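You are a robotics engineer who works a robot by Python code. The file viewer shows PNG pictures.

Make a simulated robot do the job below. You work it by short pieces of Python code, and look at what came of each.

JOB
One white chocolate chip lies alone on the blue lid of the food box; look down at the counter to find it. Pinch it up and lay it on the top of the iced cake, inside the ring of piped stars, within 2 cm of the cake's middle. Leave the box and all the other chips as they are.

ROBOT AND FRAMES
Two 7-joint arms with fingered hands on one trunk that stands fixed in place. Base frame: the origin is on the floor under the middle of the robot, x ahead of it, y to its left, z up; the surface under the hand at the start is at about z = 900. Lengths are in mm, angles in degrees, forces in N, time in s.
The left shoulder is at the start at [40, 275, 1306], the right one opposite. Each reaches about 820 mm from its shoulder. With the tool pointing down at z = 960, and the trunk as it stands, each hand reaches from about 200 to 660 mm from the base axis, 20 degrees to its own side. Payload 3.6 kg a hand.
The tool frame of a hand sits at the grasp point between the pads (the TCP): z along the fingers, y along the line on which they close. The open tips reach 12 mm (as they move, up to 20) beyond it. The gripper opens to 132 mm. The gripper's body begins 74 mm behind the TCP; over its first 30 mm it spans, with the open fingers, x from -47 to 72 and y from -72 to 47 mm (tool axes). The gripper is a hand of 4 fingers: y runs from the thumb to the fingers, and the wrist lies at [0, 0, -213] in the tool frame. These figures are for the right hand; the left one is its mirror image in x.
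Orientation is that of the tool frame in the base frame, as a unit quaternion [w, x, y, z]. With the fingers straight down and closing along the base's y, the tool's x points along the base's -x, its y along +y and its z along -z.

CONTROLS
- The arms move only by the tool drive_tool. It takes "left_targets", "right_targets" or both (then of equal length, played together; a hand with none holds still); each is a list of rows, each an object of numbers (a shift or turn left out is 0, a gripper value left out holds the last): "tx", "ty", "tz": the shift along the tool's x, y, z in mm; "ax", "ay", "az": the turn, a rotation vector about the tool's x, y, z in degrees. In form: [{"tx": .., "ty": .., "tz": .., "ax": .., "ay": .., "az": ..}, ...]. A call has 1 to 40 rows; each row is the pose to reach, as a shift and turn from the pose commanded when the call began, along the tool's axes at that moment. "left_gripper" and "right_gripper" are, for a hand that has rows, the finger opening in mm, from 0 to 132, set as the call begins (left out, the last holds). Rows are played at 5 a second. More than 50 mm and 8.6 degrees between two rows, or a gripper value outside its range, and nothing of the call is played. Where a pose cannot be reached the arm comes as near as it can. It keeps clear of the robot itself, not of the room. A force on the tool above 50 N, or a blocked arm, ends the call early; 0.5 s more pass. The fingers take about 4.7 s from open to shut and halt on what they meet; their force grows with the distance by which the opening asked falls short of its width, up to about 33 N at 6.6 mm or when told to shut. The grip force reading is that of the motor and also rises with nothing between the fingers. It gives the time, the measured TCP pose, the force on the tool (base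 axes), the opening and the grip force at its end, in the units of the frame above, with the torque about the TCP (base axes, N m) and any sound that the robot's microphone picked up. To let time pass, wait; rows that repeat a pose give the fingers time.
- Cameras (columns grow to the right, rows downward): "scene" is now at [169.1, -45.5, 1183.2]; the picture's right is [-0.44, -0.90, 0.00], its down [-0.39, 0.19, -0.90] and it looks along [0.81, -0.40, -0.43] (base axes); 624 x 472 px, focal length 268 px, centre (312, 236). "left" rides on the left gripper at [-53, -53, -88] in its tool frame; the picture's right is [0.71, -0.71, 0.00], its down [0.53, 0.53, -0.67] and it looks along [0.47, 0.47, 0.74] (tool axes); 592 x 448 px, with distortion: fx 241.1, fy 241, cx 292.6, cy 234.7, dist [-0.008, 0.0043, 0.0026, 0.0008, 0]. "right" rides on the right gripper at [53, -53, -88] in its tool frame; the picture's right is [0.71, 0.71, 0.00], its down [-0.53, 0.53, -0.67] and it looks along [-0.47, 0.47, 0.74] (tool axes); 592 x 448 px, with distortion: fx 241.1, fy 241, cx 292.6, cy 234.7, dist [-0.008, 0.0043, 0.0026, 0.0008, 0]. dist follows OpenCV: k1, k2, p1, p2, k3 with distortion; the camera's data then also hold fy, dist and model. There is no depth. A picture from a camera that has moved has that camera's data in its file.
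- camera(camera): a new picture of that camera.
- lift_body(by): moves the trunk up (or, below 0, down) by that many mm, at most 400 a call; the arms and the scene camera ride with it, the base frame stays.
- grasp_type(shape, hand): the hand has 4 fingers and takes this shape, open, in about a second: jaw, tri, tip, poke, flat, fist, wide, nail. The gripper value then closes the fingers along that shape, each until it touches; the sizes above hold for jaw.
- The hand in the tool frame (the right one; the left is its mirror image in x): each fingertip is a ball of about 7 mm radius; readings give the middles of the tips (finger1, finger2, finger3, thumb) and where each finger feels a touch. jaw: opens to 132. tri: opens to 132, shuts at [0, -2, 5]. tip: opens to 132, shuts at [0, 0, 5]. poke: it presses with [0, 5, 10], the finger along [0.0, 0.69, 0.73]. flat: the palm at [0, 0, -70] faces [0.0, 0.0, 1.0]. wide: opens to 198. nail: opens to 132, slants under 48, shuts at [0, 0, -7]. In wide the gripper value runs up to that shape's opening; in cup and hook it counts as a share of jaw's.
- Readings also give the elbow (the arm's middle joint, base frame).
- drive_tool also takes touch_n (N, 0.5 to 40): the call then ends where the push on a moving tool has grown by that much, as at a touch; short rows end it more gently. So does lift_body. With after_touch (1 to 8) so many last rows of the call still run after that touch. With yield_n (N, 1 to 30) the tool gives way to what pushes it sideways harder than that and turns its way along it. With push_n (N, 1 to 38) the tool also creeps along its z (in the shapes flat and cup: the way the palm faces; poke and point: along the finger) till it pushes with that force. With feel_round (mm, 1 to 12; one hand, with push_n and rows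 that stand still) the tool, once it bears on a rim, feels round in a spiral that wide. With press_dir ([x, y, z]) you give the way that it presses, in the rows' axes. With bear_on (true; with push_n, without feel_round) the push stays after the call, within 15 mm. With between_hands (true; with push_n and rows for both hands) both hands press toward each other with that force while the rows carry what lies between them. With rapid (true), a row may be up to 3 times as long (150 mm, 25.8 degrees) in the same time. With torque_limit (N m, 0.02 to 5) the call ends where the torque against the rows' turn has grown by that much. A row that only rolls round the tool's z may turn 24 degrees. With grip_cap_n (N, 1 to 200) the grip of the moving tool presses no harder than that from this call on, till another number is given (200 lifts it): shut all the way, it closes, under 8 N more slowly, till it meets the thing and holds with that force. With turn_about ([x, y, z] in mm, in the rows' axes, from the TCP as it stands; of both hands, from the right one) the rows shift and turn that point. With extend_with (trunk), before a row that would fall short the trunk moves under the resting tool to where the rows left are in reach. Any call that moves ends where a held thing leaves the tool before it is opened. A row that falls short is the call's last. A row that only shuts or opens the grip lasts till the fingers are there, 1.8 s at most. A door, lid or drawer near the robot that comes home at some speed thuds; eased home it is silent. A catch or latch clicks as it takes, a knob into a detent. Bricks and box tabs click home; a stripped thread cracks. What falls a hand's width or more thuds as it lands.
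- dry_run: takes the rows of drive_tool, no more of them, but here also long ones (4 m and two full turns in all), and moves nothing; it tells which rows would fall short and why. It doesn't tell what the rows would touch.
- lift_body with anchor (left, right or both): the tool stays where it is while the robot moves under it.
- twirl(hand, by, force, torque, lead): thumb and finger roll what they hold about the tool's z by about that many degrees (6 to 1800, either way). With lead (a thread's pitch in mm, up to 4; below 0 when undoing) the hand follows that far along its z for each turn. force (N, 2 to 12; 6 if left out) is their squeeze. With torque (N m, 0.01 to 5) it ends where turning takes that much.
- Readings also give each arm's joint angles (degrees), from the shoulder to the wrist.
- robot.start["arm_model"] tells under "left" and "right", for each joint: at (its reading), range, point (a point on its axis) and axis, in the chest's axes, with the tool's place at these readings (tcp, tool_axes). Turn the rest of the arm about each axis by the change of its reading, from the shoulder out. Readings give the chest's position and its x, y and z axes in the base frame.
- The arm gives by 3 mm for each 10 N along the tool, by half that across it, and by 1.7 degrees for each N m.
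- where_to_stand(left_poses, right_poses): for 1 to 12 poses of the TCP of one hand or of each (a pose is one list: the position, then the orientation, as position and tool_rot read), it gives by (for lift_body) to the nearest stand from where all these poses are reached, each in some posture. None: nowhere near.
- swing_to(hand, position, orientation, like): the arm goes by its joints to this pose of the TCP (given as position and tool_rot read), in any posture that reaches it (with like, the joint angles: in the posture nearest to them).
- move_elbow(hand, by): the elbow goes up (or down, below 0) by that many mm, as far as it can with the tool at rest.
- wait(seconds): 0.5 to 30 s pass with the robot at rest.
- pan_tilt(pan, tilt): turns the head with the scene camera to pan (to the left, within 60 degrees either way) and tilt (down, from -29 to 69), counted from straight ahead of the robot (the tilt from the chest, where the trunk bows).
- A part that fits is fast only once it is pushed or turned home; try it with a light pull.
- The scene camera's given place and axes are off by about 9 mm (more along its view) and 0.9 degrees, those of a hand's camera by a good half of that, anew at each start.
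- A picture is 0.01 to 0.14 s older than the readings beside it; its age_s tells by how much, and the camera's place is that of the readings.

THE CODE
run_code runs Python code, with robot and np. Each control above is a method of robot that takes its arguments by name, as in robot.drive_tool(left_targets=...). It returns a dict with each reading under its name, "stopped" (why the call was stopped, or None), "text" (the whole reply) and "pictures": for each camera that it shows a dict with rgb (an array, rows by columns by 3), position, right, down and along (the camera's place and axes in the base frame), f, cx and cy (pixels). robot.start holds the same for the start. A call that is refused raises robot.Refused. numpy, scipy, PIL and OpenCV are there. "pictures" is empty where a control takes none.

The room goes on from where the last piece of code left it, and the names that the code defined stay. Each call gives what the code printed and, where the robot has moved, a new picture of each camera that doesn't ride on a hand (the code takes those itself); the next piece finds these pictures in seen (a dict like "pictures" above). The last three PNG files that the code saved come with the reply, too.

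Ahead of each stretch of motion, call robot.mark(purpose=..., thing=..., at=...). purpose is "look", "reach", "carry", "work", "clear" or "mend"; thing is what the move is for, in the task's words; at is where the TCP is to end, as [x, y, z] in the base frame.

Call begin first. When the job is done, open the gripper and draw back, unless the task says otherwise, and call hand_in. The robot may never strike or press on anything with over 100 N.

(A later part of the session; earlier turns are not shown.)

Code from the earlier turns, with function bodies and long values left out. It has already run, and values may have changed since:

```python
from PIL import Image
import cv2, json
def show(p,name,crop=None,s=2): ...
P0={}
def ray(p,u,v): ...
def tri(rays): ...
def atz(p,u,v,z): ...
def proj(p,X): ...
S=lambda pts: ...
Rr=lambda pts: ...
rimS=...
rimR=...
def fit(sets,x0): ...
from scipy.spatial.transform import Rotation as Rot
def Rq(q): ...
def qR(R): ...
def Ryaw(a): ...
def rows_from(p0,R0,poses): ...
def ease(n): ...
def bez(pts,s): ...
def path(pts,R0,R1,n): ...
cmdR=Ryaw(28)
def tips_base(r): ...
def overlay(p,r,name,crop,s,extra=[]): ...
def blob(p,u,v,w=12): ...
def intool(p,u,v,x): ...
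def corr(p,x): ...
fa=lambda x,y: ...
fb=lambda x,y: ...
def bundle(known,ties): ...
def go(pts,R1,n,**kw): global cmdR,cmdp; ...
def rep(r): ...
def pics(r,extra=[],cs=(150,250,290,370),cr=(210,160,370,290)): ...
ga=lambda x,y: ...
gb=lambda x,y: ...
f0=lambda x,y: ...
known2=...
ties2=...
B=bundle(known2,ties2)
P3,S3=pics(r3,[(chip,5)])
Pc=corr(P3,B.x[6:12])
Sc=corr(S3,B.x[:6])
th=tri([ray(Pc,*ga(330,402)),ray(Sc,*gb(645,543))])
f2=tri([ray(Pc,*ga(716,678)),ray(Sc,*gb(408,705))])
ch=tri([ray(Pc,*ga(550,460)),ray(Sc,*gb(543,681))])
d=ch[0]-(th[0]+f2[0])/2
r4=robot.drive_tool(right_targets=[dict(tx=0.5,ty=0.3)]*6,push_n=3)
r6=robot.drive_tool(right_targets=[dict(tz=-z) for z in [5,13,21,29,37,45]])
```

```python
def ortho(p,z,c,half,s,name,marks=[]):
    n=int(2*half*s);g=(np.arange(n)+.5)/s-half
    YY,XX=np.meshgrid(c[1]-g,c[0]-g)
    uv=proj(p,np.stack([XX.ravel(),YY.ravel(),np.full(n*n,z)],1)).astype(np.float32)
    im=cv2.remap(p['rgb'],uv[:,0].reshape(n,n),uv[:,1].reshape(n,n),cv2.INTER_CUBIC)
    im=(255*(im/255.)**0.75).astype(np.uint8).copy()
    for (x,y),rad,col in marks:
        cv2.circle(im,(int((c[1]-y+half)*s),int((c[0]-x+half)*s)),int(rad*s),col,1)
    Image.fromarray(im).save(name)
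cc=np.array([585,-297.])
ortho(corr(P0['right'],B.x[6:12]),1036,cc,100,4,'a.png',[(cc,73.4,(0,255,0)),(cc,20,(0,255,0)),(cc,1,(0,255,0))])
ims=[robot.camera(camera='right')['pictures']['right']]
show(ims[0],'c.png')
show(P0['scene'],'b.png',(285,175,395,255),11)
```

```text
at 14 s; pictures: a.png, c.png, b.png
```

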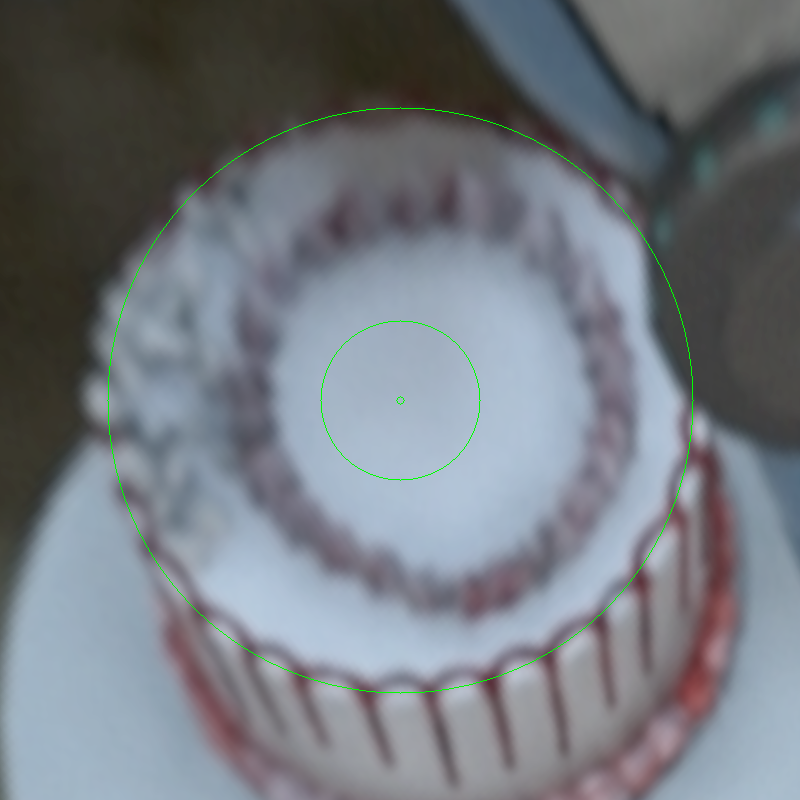

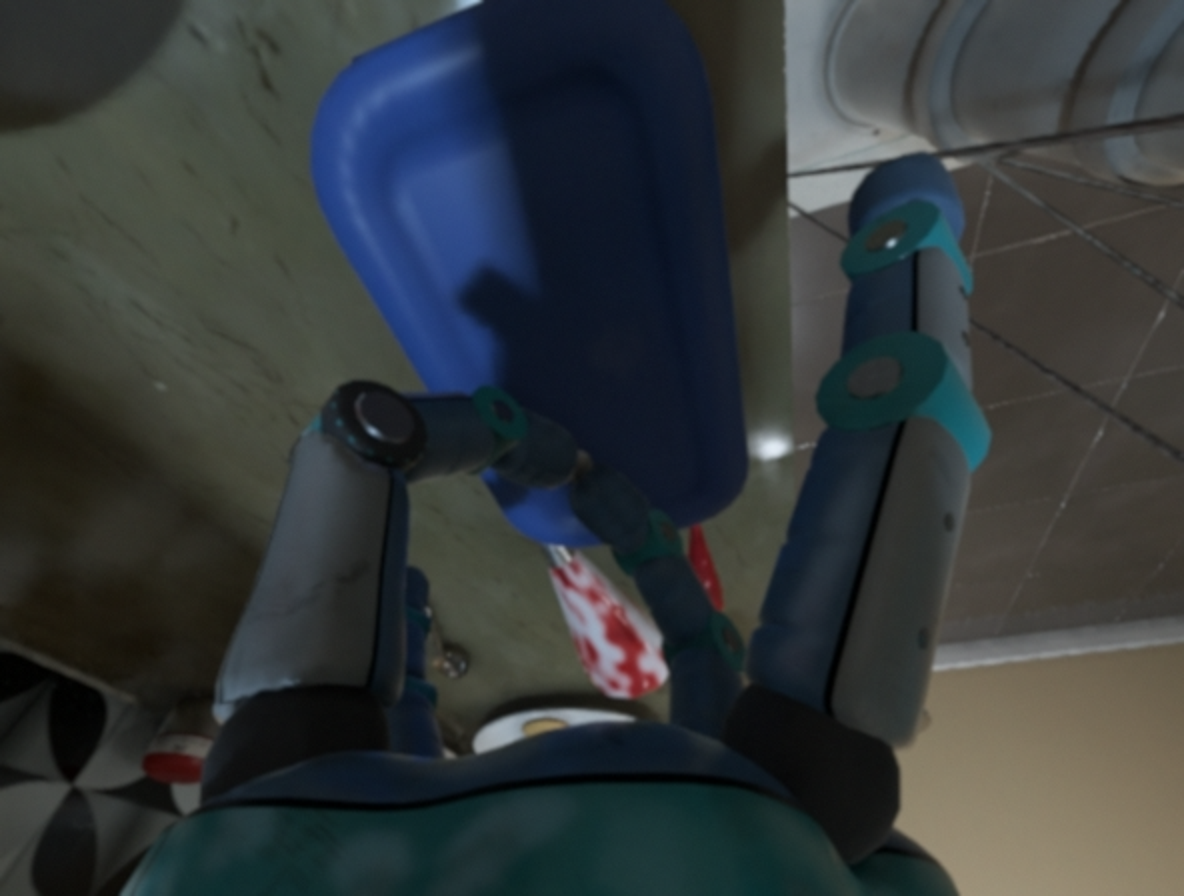

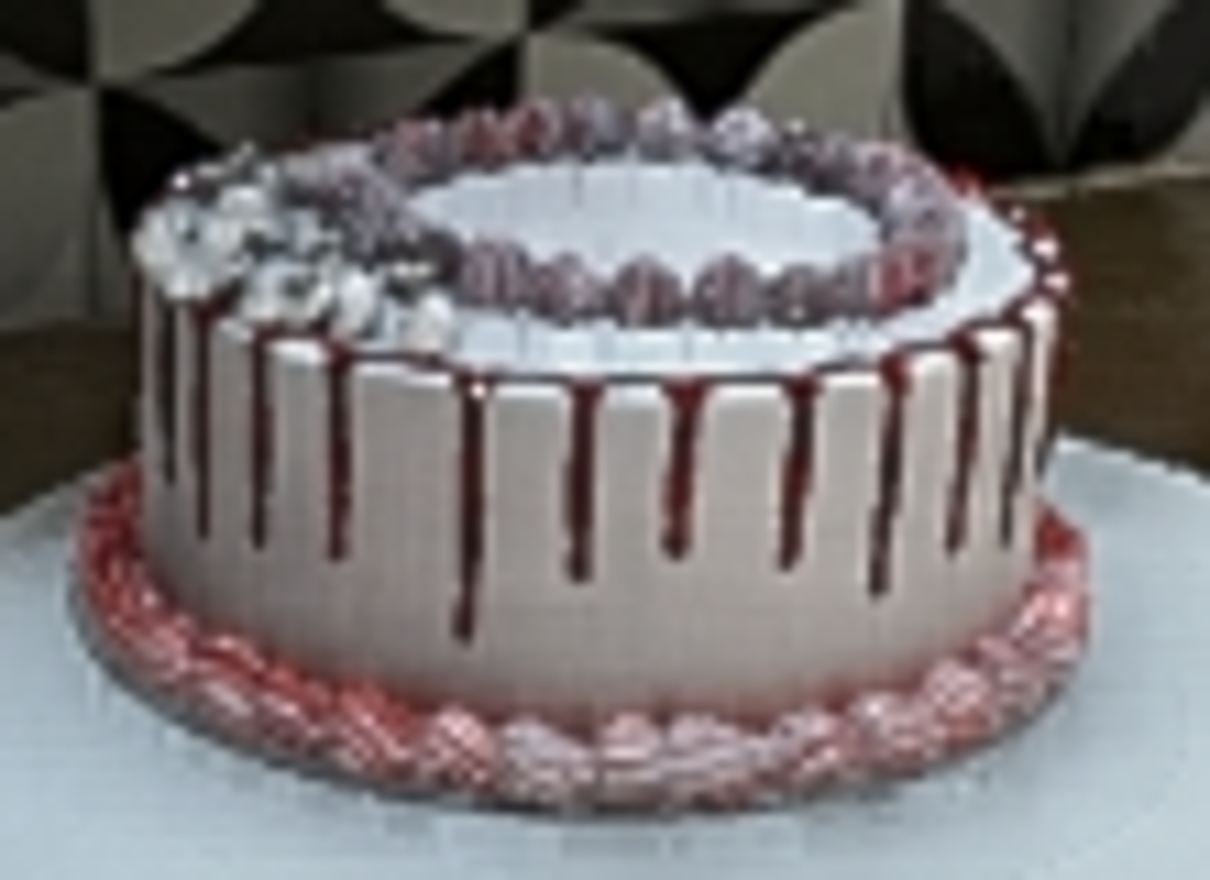

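```python
cmdp=np.array([410,-50.3,1007.]);cmdR=Ryaw(28)
Rp=Ryaw(18)*Rot.from_euler('y',-9,degrees=True)
pts=[[412,-52,1110],[560,-285,1120],[576,-303,1072]]
ps=path([cmdp]+pts,cmdR,Rp,20)
ft=np.array(r6['right_fingertips'])
for p,R in ps:
    T=p+R.apply(ft);rad=np.hypot(T[:,0]-cc[0],T[:,1]-cc[1])
    print(p,np.round(np.hypot(np.maximum(rad-78,0),np.maximum(T[:,2]-1050,0))-7))
d=robot.dry_run(right_targets=rows_from(cmdp,cmdR,ps))['text'];print(d)
if d.startswith('every row'):
    robot.mark(purpose="carry",thing="the white chocolate chip, to the top of the iced cake",at=[577,-302,1037])
    r7=go(pts,Rp,20)
    P7,S7=pics(r7,cs=(270,120,410,240),cr=(130,60,490,340));show(P7,'a.png')
```

```text
[ 410.07  -50.37 1009.23] [238. 226. 218. 209.]
[ 410.51  -50.98 1015.43] [238. 225. 217. 209.]
[ 411.92  -53.07 1024.75] [236. 223. 214. 206.]
[ 415.05  -57.83 1036.16] [231. 217. 208. 200.]
[ 420.57  -66.34 1048.6 ] [222. 207. 197. 190.]
[ 428.93  -79.28 1061.08] [208. 193. 182. 176.]
[ 440.24  -96.84 1072.7 ] [190. 173. 162. 157.]
[ 454.26 -118.61 1082.73] [167. 150. 139. 134.]
[ 470.38 -143.63 1090.64] [143. 124. 114. 109.]
[ 487.75 -170.54 1096.12] [117.  98.  89.  84.]
[ 505.35 -197.72 1099.08] [92. 74. 68. 63.]
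[ 522.16 -223.54 1099.6 ] [70. 56. 54. 51.]
[ 537.26 -246.57 1097.98] [52. 48. 48. 48.]
[ 549.96 -265.74 1094.63] [39. 45. 45. 45.]
[ 559.89 -280.52 1090.12] [29. 40. 41. 40.]
[ 567.04 -290.91 1085.05] [21. 35. 37. 35.]
[ 571.68 -297.44 1080.1 ] [15. 30. 32. 30.]
[ 574.35 -300.99 1075.89] [10. 26. 29. 26.]
[ 575.63 -302.57 1073.03] [ 8. 23. 26. 23.]
[ 576. -303. 1072.] [ 7. 22. 25. 22.]
every row is in reach
right fingertips at the last pose, as now bent (base frame): [[501.0, -327.0, 1057.0], [572.0, -295.0, 1079.0], [650.0, -279.0, 1082.0], [577.0, -311.0, 1079.0]]
stopped: None
time: 18.7
right_position: [576.2, -303.1, 1070.8]
right_tool_rot: [0.076, -0.157, 0.984, 0.014]
right_force: [0.1, -0.1, 0.1]
right_ft_torque: [0.0, -0.01, -0.01]
right_opening: 3.1
right_gripper_force: 5.1
right_shape: nail
right_fingertips: [[78.7, 0.0, 2.4], [0.1, 8.9, -7.1], [-78.7, 0.5, 2.3], [-0.4, -8.0, -7.2]]
right_touch: [-, [-0.6, 4.0, -1.8], -, [-0.6, -4.5, -0.8]]
right_joint angles: [73.0, 55.2, -65.0, 77.2, 84.9, -81.8, -71.7]
right_elbow: [295.9, -459.8, 1281.6]
at 19 s; pictures: scene, b.png, a.png
```

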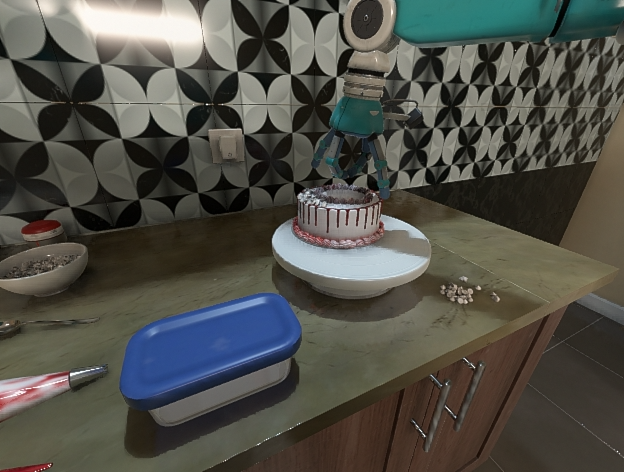

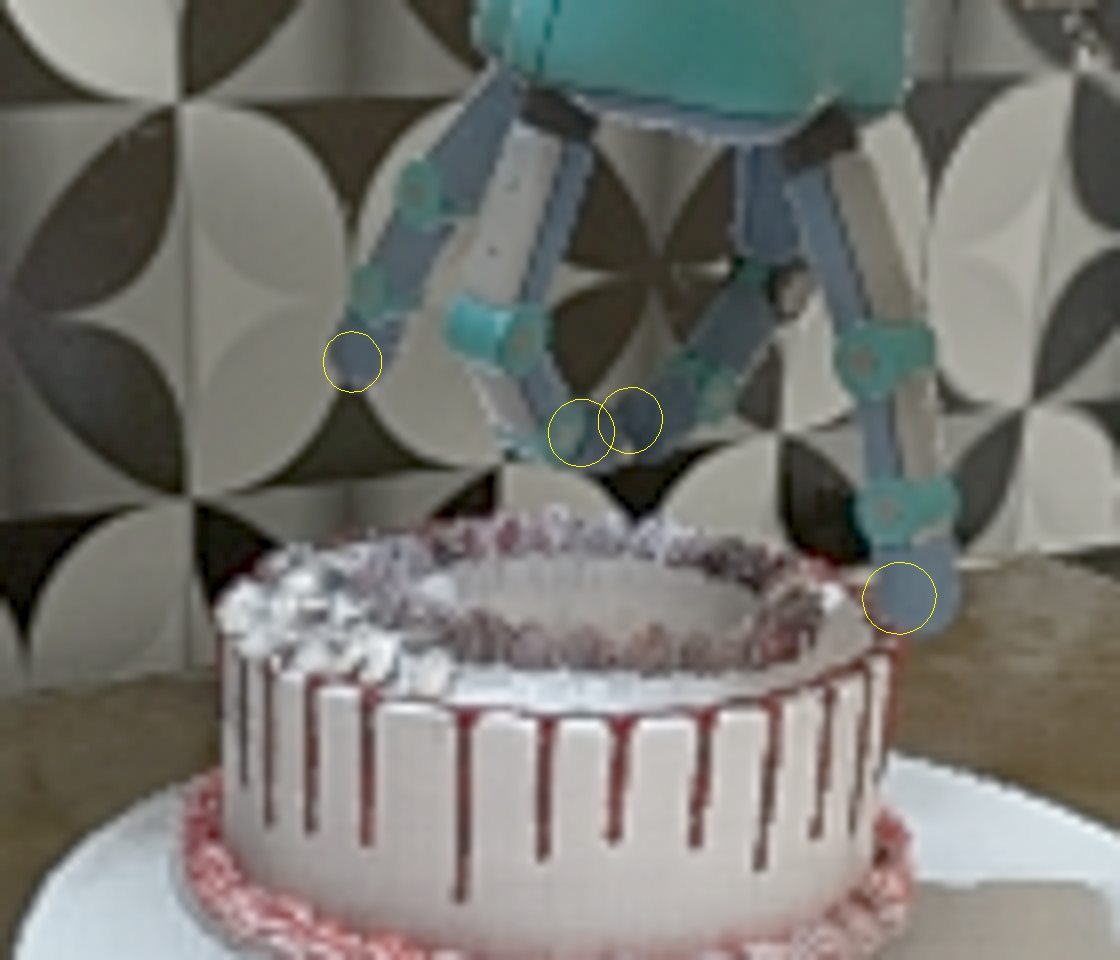

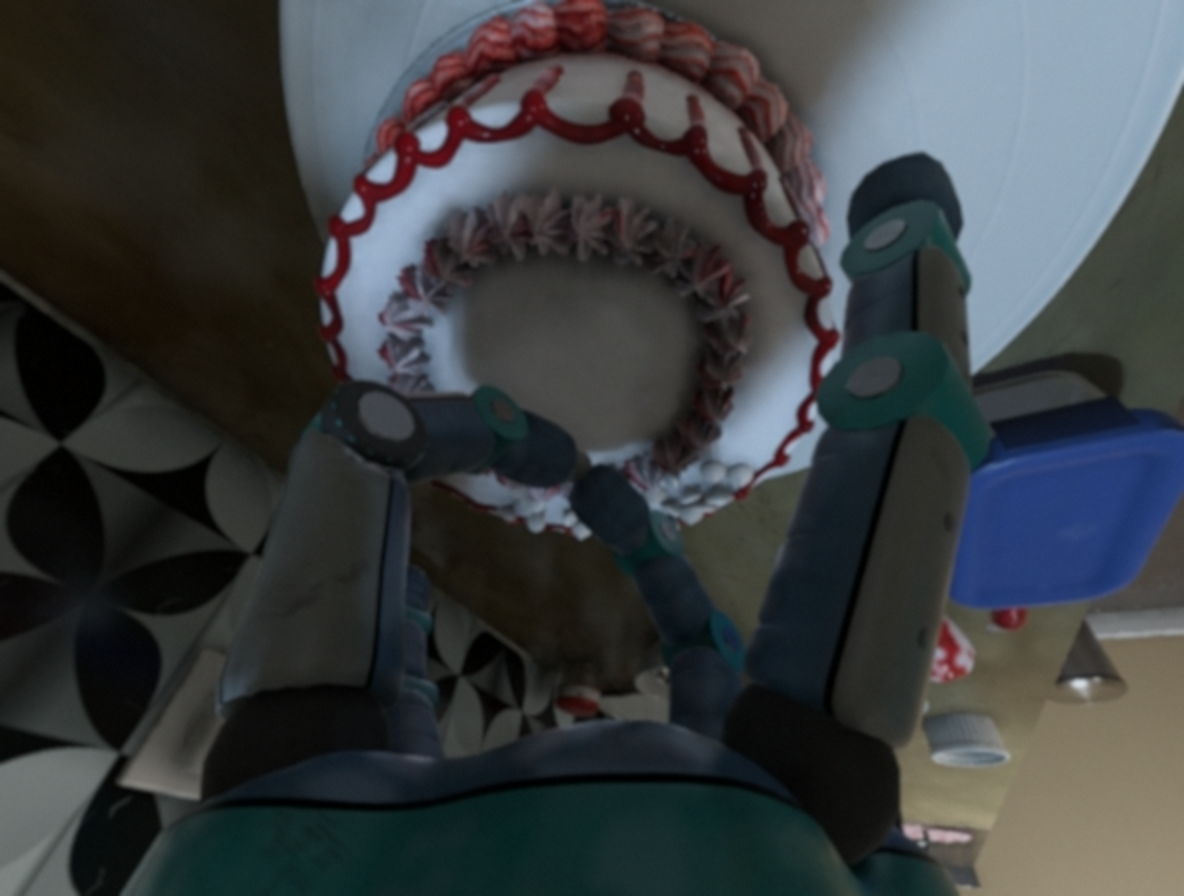

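```python
h=lambda x,y:(x/2-.5,y/2-.5); hs=lambda x,y:(270+x/8-.5,120+y/8-.5)
T7=tips_base(r7)
known3=known2+[('S',S7,T7[2],hs(358,358),1),('S',S7,T7[0],hs(915,597),1),('S',S7,T7[3],hs(640,420),1.2),('R',P7,T7[3],h(545,455),1.5),('R',P7,T7[1],h(600,493),1.5)]
pairs=[((742,494),(370,695)),((781,460),(465,718)),((806,428),(545,722)),((830,337),(705,716)),((820,286),(772,703)),((795,233),(828,686)),((755,183),(862,668)),((695,137),(889,650)),((386,414),(795,293))]
ties3=ties2+[[('R',P7,h(*a),1),('S',S7,hs(*b),.8)] for a,b in pairs]
B3=bundle(known3,ties3);print(B3.x.reshape(-1,3));print(B3.fun[-36:])
rim7=[h(*q) for q in [(340,375),(328,332),(327,287),(340,227),(368,185),(405,146),(459,120),(535,104),(626,116),(695,137),(755,183),(795,233),(820,286),(830,337),(806,428),(781,460),(742,494),(440,485),(505,520),(560,528)]]
for BB in (B,B3):
    Pc=corr(P7,BB.x[6:12]);Sc=corr(S7,BB.x[:6])
    F=fit([(corr(P0['scene'],BB.x[:6]),rimS),(Pc,rim7)],[590,-300,1030,70]);print(F)
    print(fit([(corr(P0['right'],BB.x[6:12]),rimR),(Pc,rim7)],[590,-300,1030,70])[0])
c3=F[0]
ortho(Pc,c3[2],c3[:2],100,4,'a.png',[(c3[:2],c3[3],(0,255,0)),(c3[:2],20,(0,255,0)),(c3[:2],1,(0,255,0))]+[(T[:2],7,(255,255,0)) for T in T7]+[(r7['right_position'][:2],5,(255,0,0))])
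```

```text
[[  -0.67   -2.56   12.35]
 [   0.12   -0.52   -0.51]
 [   3.51    1.86   -2.15]
 [   0.35    0.08   -0.07]
 [  -0.24   -0.86   -1.47]
 [   0.09   -0.01   -0.02]
 [ 409.77  -50.83  967.07]
 [ 400.02 -469.3   902.16]
 [ 427.46 -468.86  904.23]
 [ 584.94 -305.73 1037.09]
 [ 425.86  -97.38 1074.89]
 [ 427.11  -98.33 1021.23]
 [ 388.03  -22.24  997.55]
 [ 549.54 -232.44 1034.86]
 [ 533.22 -244.96 1033.9 ]
 [ 523.4  -257.48 1034.4 ]
 [ 512.58 -288.25 1034.24]
 [ 512.87 -304.24 1034.63]
 [ 516.04 -319.81 1035.17]
 [ 521.7  -333.67 1035.06]
 [ 530.48 -347.09 1034.73]
 [ 579.04 -349.85 1102.43]]
[-0.04  0.13  0.16  0.18  0.04 -0.12 -0.17 -0.16  0.04 -0.11 -0.19 -0.15
 -0.03  0.07  0.16  0.09  0.   -0.   -0.   -0.    0.04 -0.1  -0.34 -0.14
 -0.02  0.05  0.19  0.07  0.02 -0.04 -0.16 -0.05  0.02 -0.08 -0.24 -0.3 ]
(array([ 586.87, -298.37, 1035.26,   74.4 ]), array([ 3.1,  1.4,  0.5,  0.1,  0.2, -0.9, -1. , -0.5, -0.9, -0.1,  0.3,
        1.6,  1.4,  0.8, -0.2, -0.4, -0.7, -0.1, -0.3,  0.4,  0.2,  0.2,
       -0.4,  0.4, -0.2, -0.6, -0.5, -0.1, -0.1, -0.5, -0.1, -1.7,  1.2,
       -2.2]))
[ 586.25 -297.8  1034.82   73.66]
(array([ 587.2 , -297.13, 1035.23,   74.6 ]), array([ 3.3,  1.6,  0.8,  0.3,  0.2, -1.1, -1.4, -1.1, -1.6, -1. , -0.6,
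        0.7,  0.4, -0.2, -0.2, -0.4, -0.6,  0.1,  0. ,  0.9,  0.7,  0.8,
        0.3,  1.1,  0.4,  0.1,  0. ,  0.4,  0.1, -0.4, -0.2, -1.9,  1. ,
       -2.5]))
[ 586.2  -297.17 1035.8    73.58]
at 19 s; pictures: a.png
```

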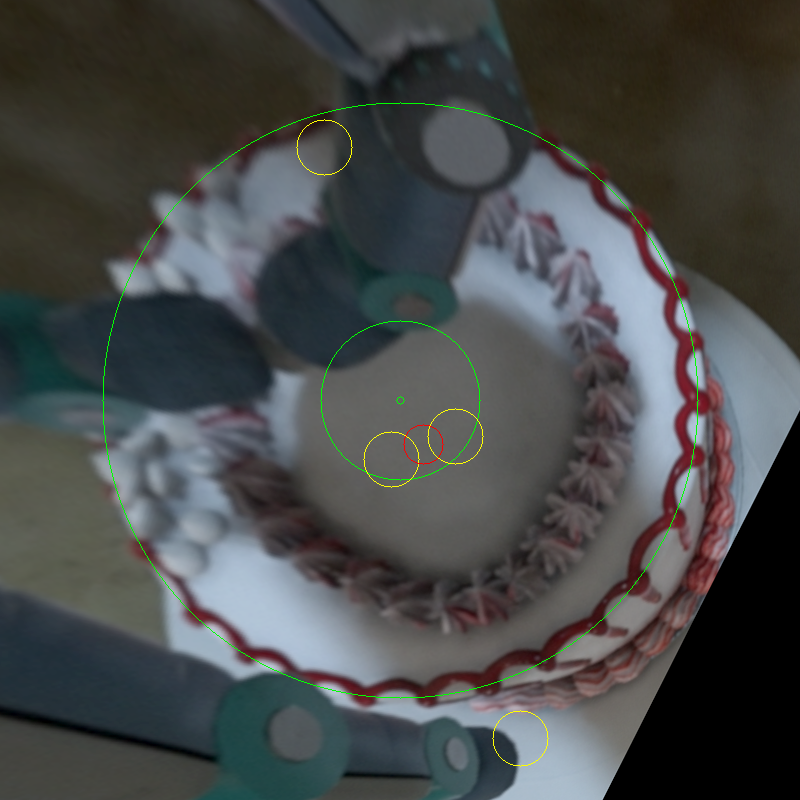

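```python
B=B3
r8=go([[577.5,-302.2,1043]],cmdR,6)
P8,S8=pics(r8,cs=(290,145,410,235),cr=(130,60,490,340));show(P8,'a.png')
```

```text
stopped: None
time: 20.2
right_position: [577.6, -303.8, 1042.9]
right_tool_rot: [0.076, -0.157, 0.984, 0.014]
right_force: [0.6, 0.0, 0.0]
right_ft_torque: [0.02, 0.03, -0.01]
right_opening: 2.4
right_gripper_force: 4.8
right_shape: nail
right_fingertips: [[78.7, 0.0, 2.4], [-0.2, 8.8, -5.1], [-78.7, 0.5, 2.3], [-0.4, -8.0, -7.2]]
right_touch: [-, [0.2, 3.9, -1.1], -, [-0.7, -3.5, -1.7]]
right_joint angles: [70.6, 53.8, -65.7, 76.4, 83.1, -79.2, -71.9]
right_elbow: [293.9, -456.2, 1267.4]
at 20 s; pictures: scene, b.png, a.png
```

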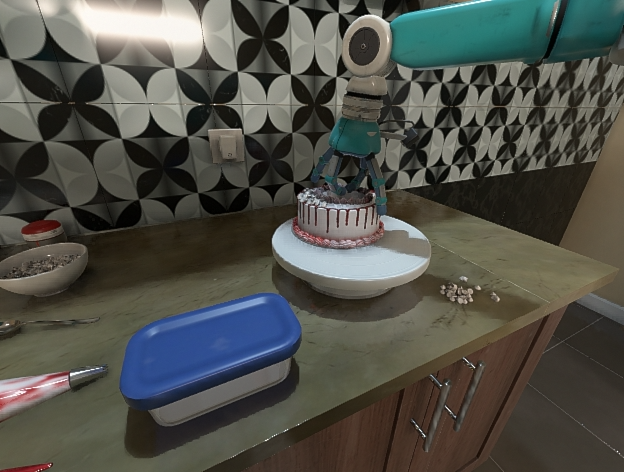

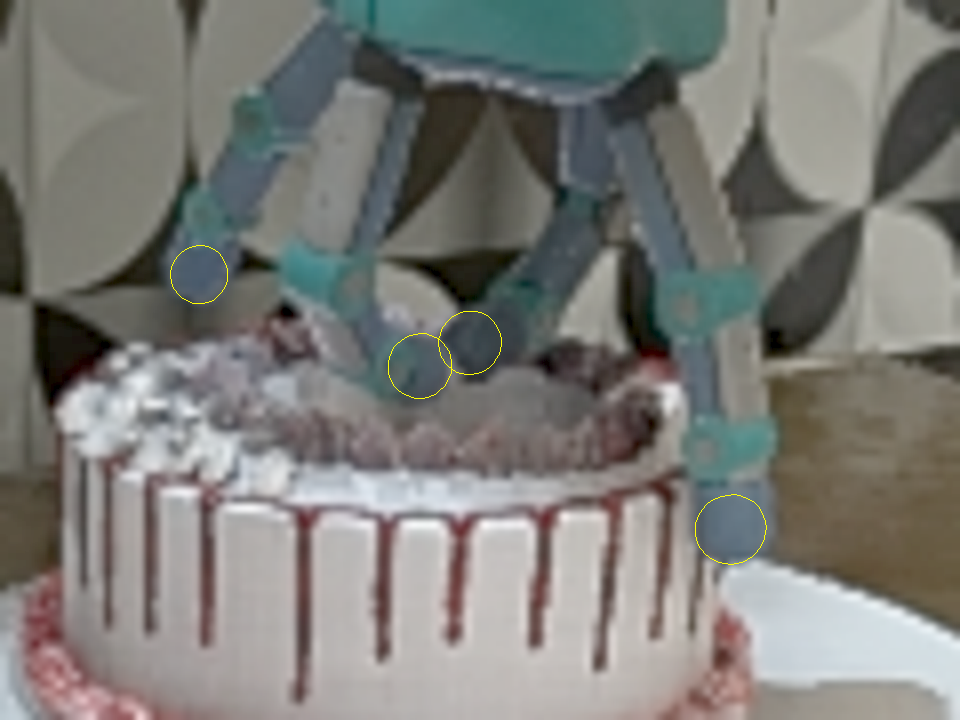

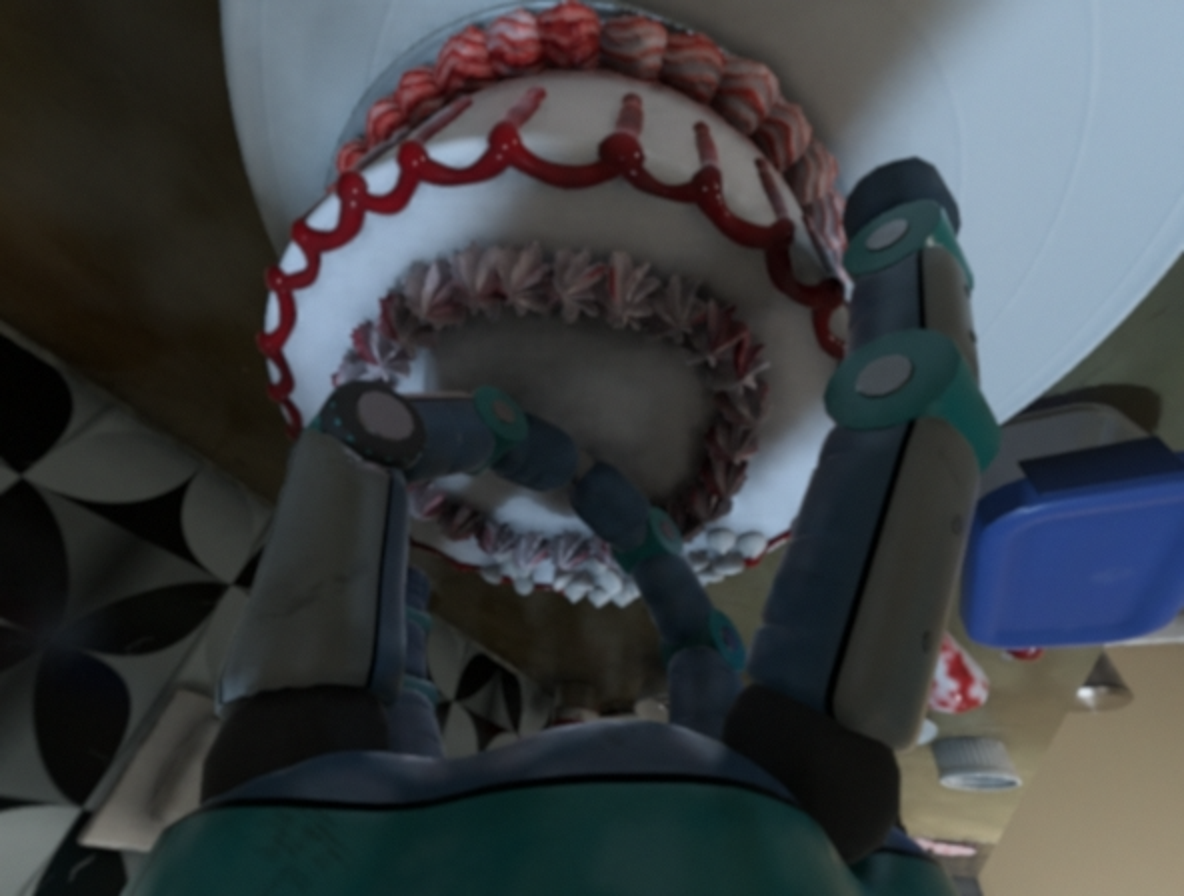

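```python
zs=[1041,1039,1037.6,1036.7,1036.0,1035.4,1034.9,1034.5]
ps=[([577.5,-302.2,z],cmdR) for z in zs]
r9=robot.drive_tool(right_targets=rows_from(cmdp,cmdR,ps),touch_n=0.8);rep(r9)
P9,S9=pics(r9,cs=(290,145,410,235))
```

```text
stopped: stopped in row 8 (right hand): the force on the tool changed by as much as was asked; the commanded pose now lies on the row's line, as far along as the tool got
time: 22.3
right_position: [577.6, -303.2, 1035.9]
right_tool_rot: [0.076, -0.157, 0.984, 0.014]
right_force: [0.4, 0.1, -0.6]
right_ft_torque: [0.02, 0.0, 0.01]
right_opening: 3.8
right_gripper_force: 5.0
right_shape: nail
right_fingertips: [[78.7, 0.0, 2.4], [-0.6, 8.5, -7.2], [-78.7, 0.5, 2.3], [-0.1, -9.0, -7.5]]
right_touch: [-, [0.1, 3.9, -1.1], -, [-0.4, -3.6, -1.6]]
right_joint angles: [69.8, 53.5, -65.8, 76.2, 82.6, -78.5, -72.0]
right_elbow: [294.4, -459.9, 1263.6]
stopped in row 8 (right hand): the force on the tool changed by as much as was asked; the commanded pose now lies on the row's line, as far along as the tool got
at 23 s; pictures: scene, a.png, b.png
```

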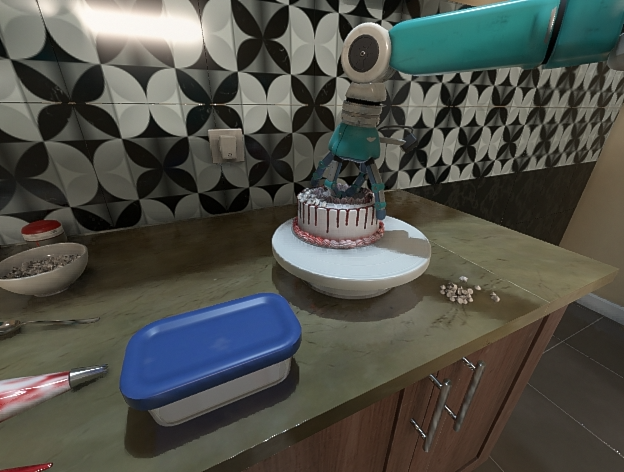

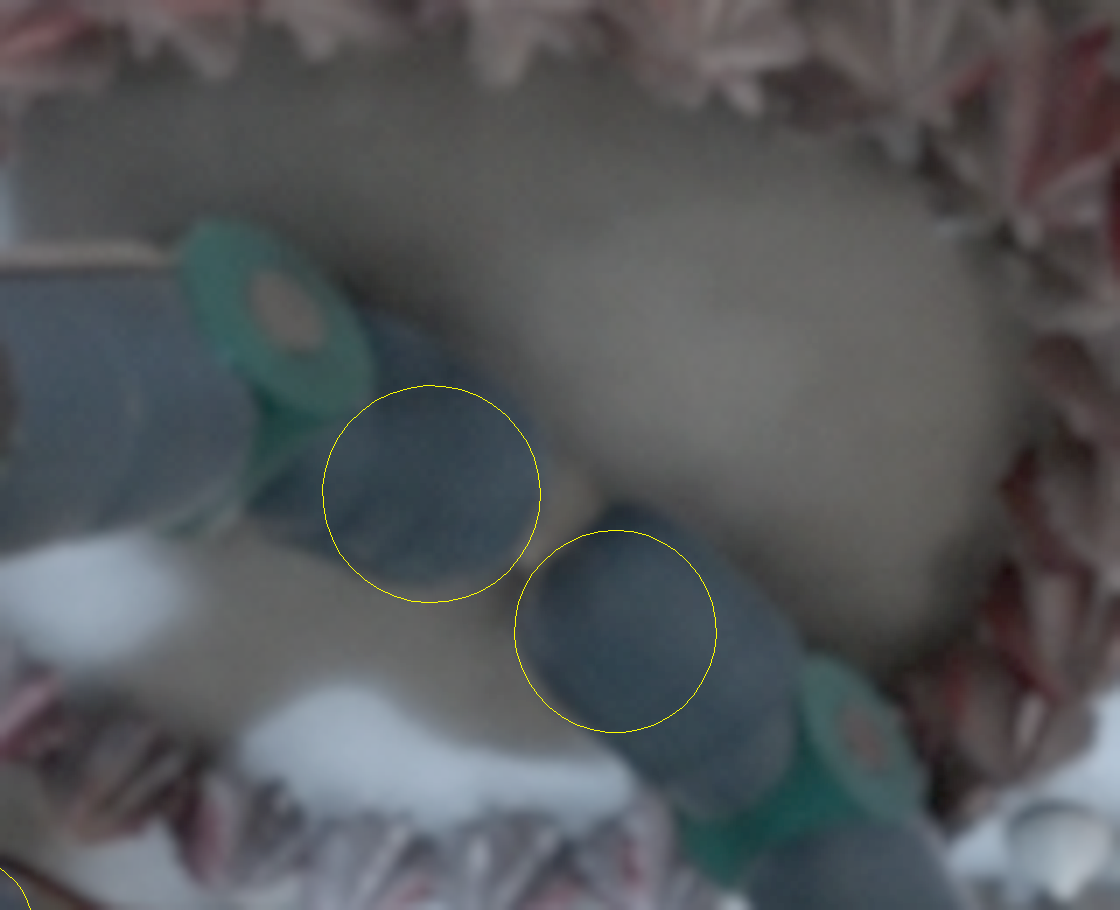

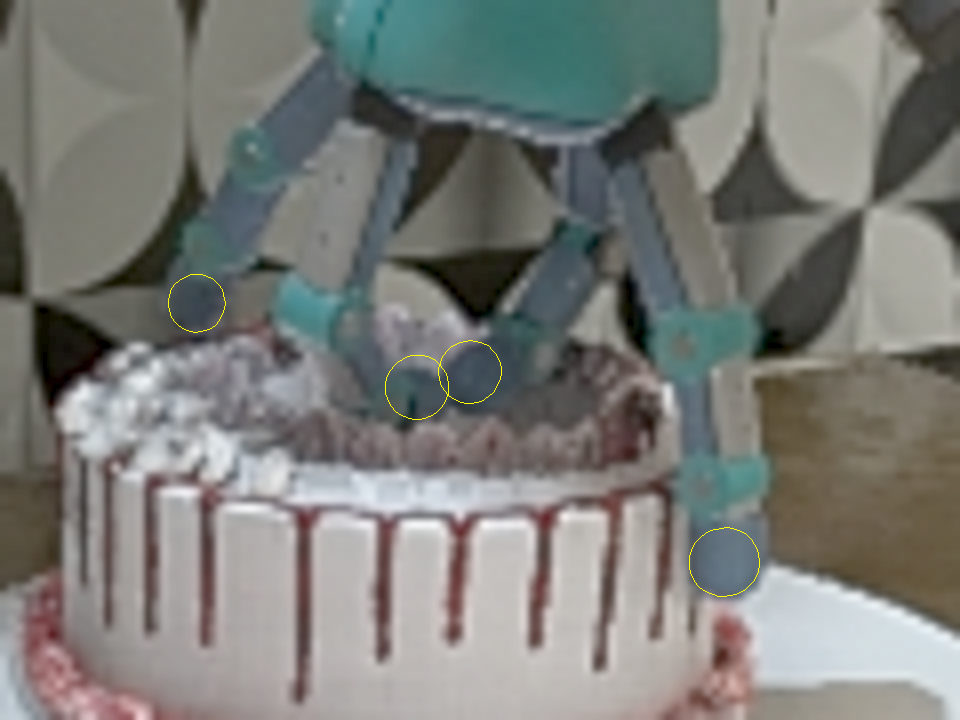

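```python
robot.mark(purpose="clear",thing="the white chocolate chip on the cake",at=[470,-330,1170])
r10=robot.drive_tool(right_targets=[dict(tz=0)],right_gripper=14);rep(r10)
P10,S10=pics(r10,cs=(290,145,410,235))
```

```text
stopped: None
time: 24.1
right_position: [577.7, -303.0, 1034.1]
right_tool_rot: [0.077, -0.157, 0.984, 0.015]
right_force: [-0.1, -0.5, -0.1]
right_mean force: [-0.01, -0.22, 0.06]
right_ft_torque: [0.03, 0.03, -0.04]
right_opening: 13.9
right_gripper_force: 0.1
right_shape: nail
right_fingertips: [[84.9, 0.4, -2.0], [0.3, 13.4, -7.3], [-86.4, 0.2, -1.8], [0.1, -14.1, -6.9]]
right_touch: [-, [1.2, 39.8, -10.3], -, -]
right_joint angles: [69.9, 53.5, -65.8, 76.2, 82.6, -78.5, -72.0]
right_elbow: [295.0, -458.7, 1263.6]
at 24 s; pictures: scene, a.png, b.png
```

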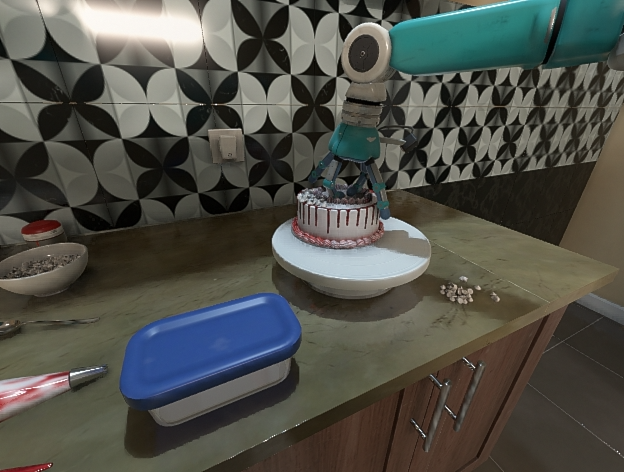

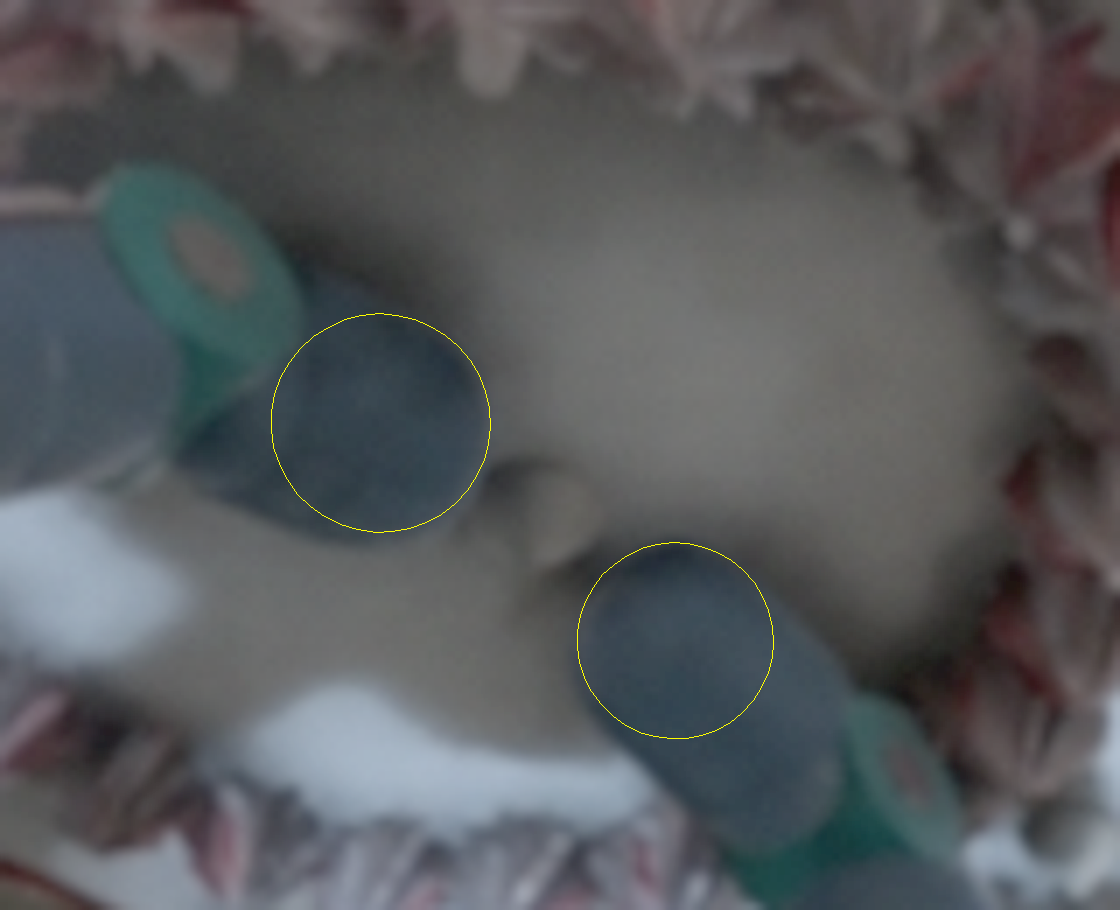

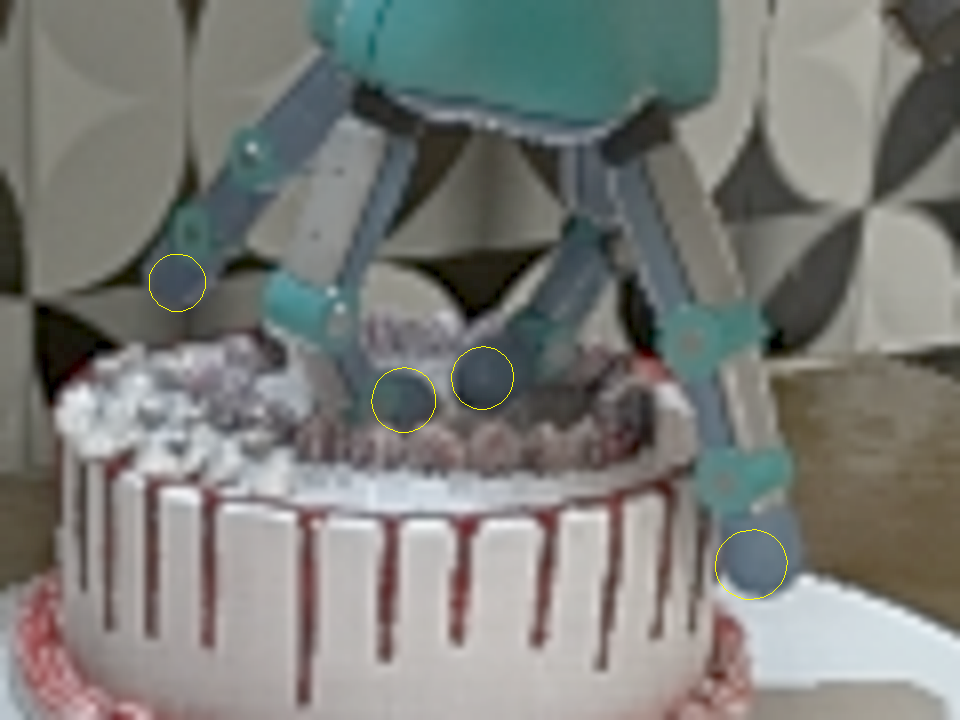

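```python
cmdp=np.array([577.5,-302.2,1035.3])
r11=go([[577.5,-303.7,1078]],cmdR,5)
P11=robot.camera(camera='right')['pictures']['right']
r12=go([[570,-305,1150],[470,-325,1180]],Ryaw(10),16,right_gripper=132)
P12=robot.camera(camera='right')['pictures']['right'];S12=robot.camera(camera='scene')['pictures']['scene']
mk=[(c3[:2],c3[3],(0,255,0)),(c3[:2],20,(0,255,0)),(c3[:2],.5,(0,255,0))]
ortho(corr(P11,B.x[6:12]),1035.3,c3[:2],100,4,'a.png',mk)
ortho(corr(P12,B.x[6:12]),1035.3,c3[:2],100,4,'b.png',mk)
show(S12,'c.png',(285,175,395,255),11)
```

```text
stopped: None
time: 25.7
right_position: [577.4, -305.7, 1077.9]
right_tool_rot: [0.076, -0.157, 0.984, 0.014]
right_force: [0.2, -0.4, -0.2]
right_ft_torque: [0.01, 0.0, -0.02]
right_opening: 14.0
right_gripper_force: 0.0
right_shape: nail
right_fingertips: [[95.3, -0.6, -9.3], [0.0, 13.8, -6.6], [-91.5, -0.1, -4.7], [0.1, -14.1, -6.9]]
right_joint angles: [73.2, 55.1, -63.9, 76.9, 84.7, -83.0, -72.0]
right_elbow: [296.8, -460.2, 1285.2]
stopped: None
time: 29.2
right_position: [469.8, -325.9, 1181.1]
right_tool_rot: [0.001, -0.089, 0.996, 0.003]
right_force: [-0.2, 0.0, -0.2]
right_ft_torque: [0.03, -0.03, 0.01]
right_opening: 131.3
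right_gripper_force: 0.0
right_shape: nail
right_fingertips: [[96.4, -0.1, -9.3], [0.1, 73.1, 4.4], [-96.2, -0.1, -9.7], [0.5, -73.2, 5.5]]
right_joint angles: [78.7, 69.7, -59.3, 97.1, 98.4, -99.9, -54.7]
right_elbow: [249.8, -508.2, 1339.3]
at 29 s; pictures: scene, a.png, b.png, c.png
```

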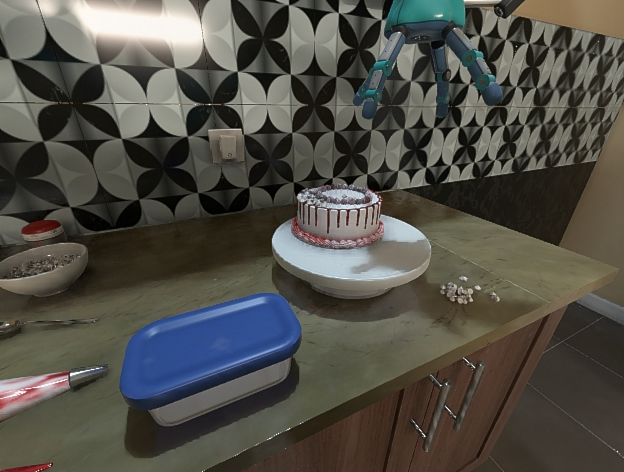

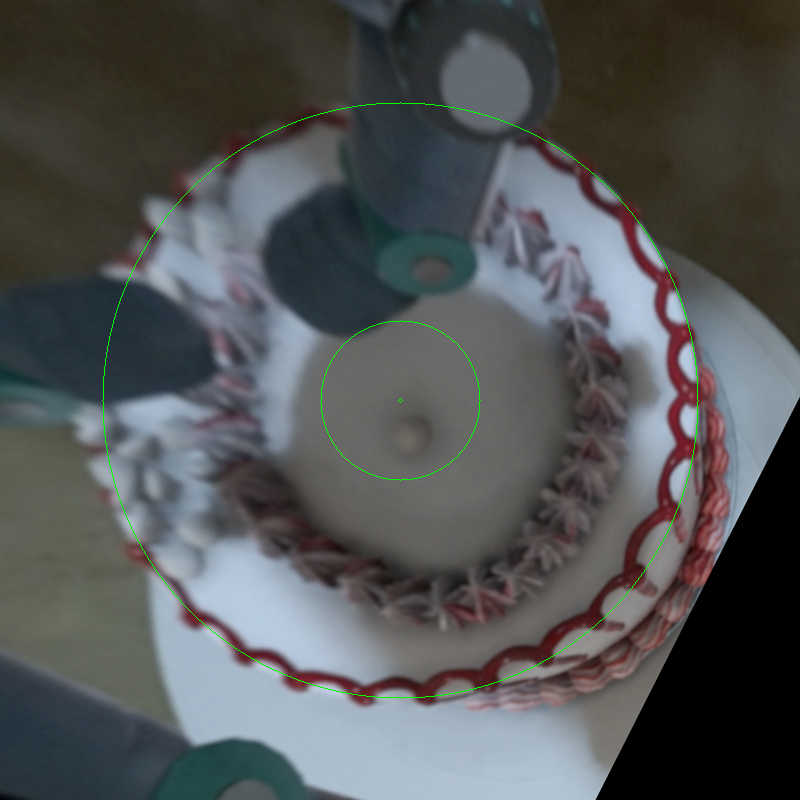

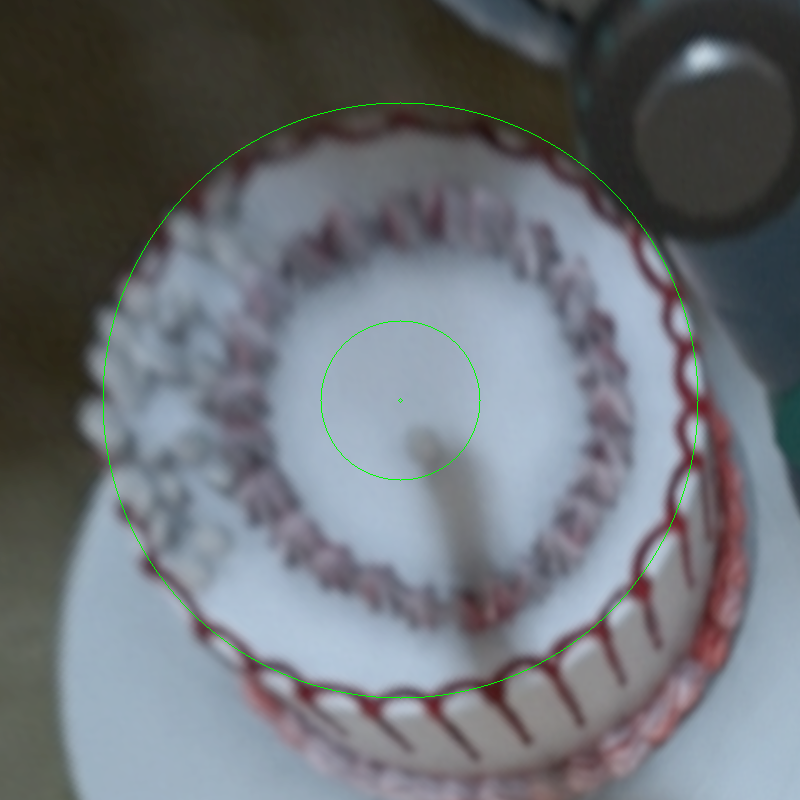

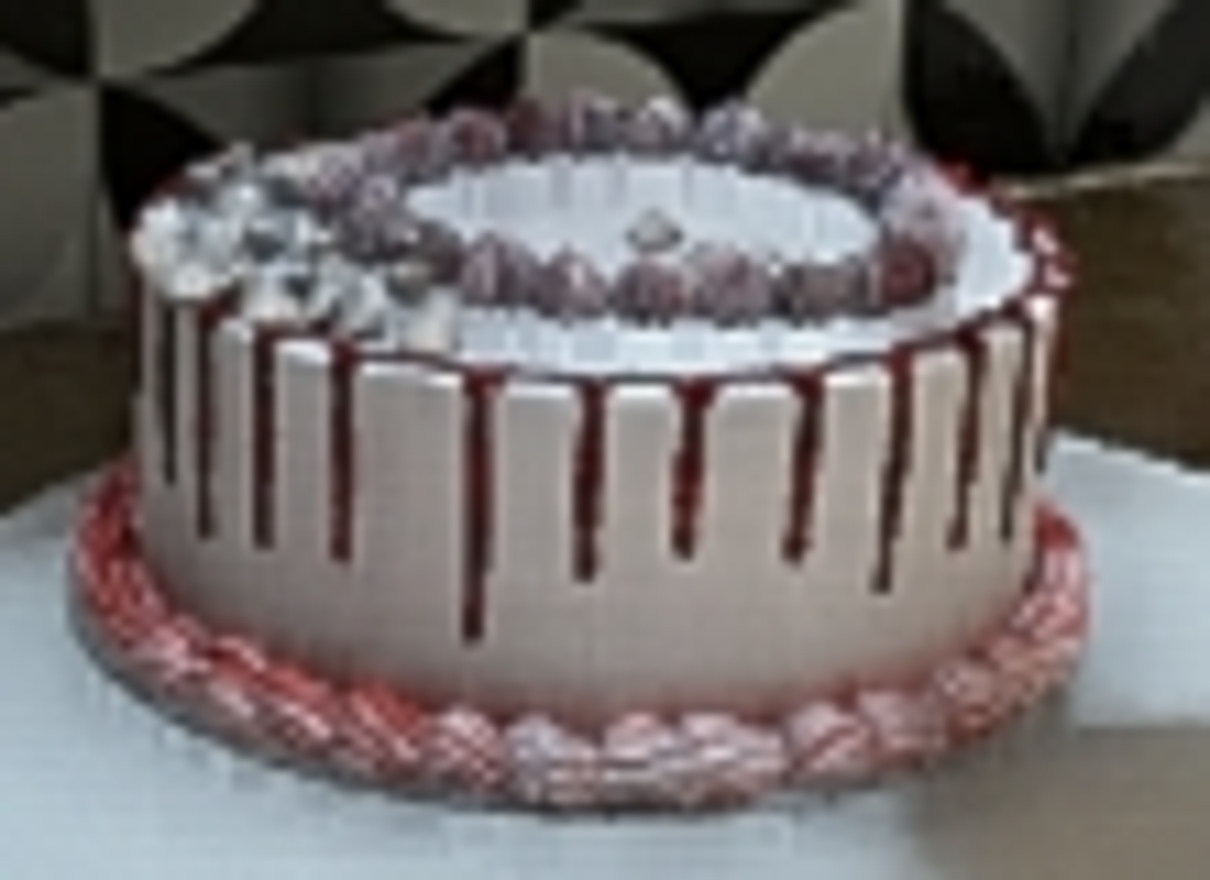

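Request:
hand_in()

```text
Handed in.
```

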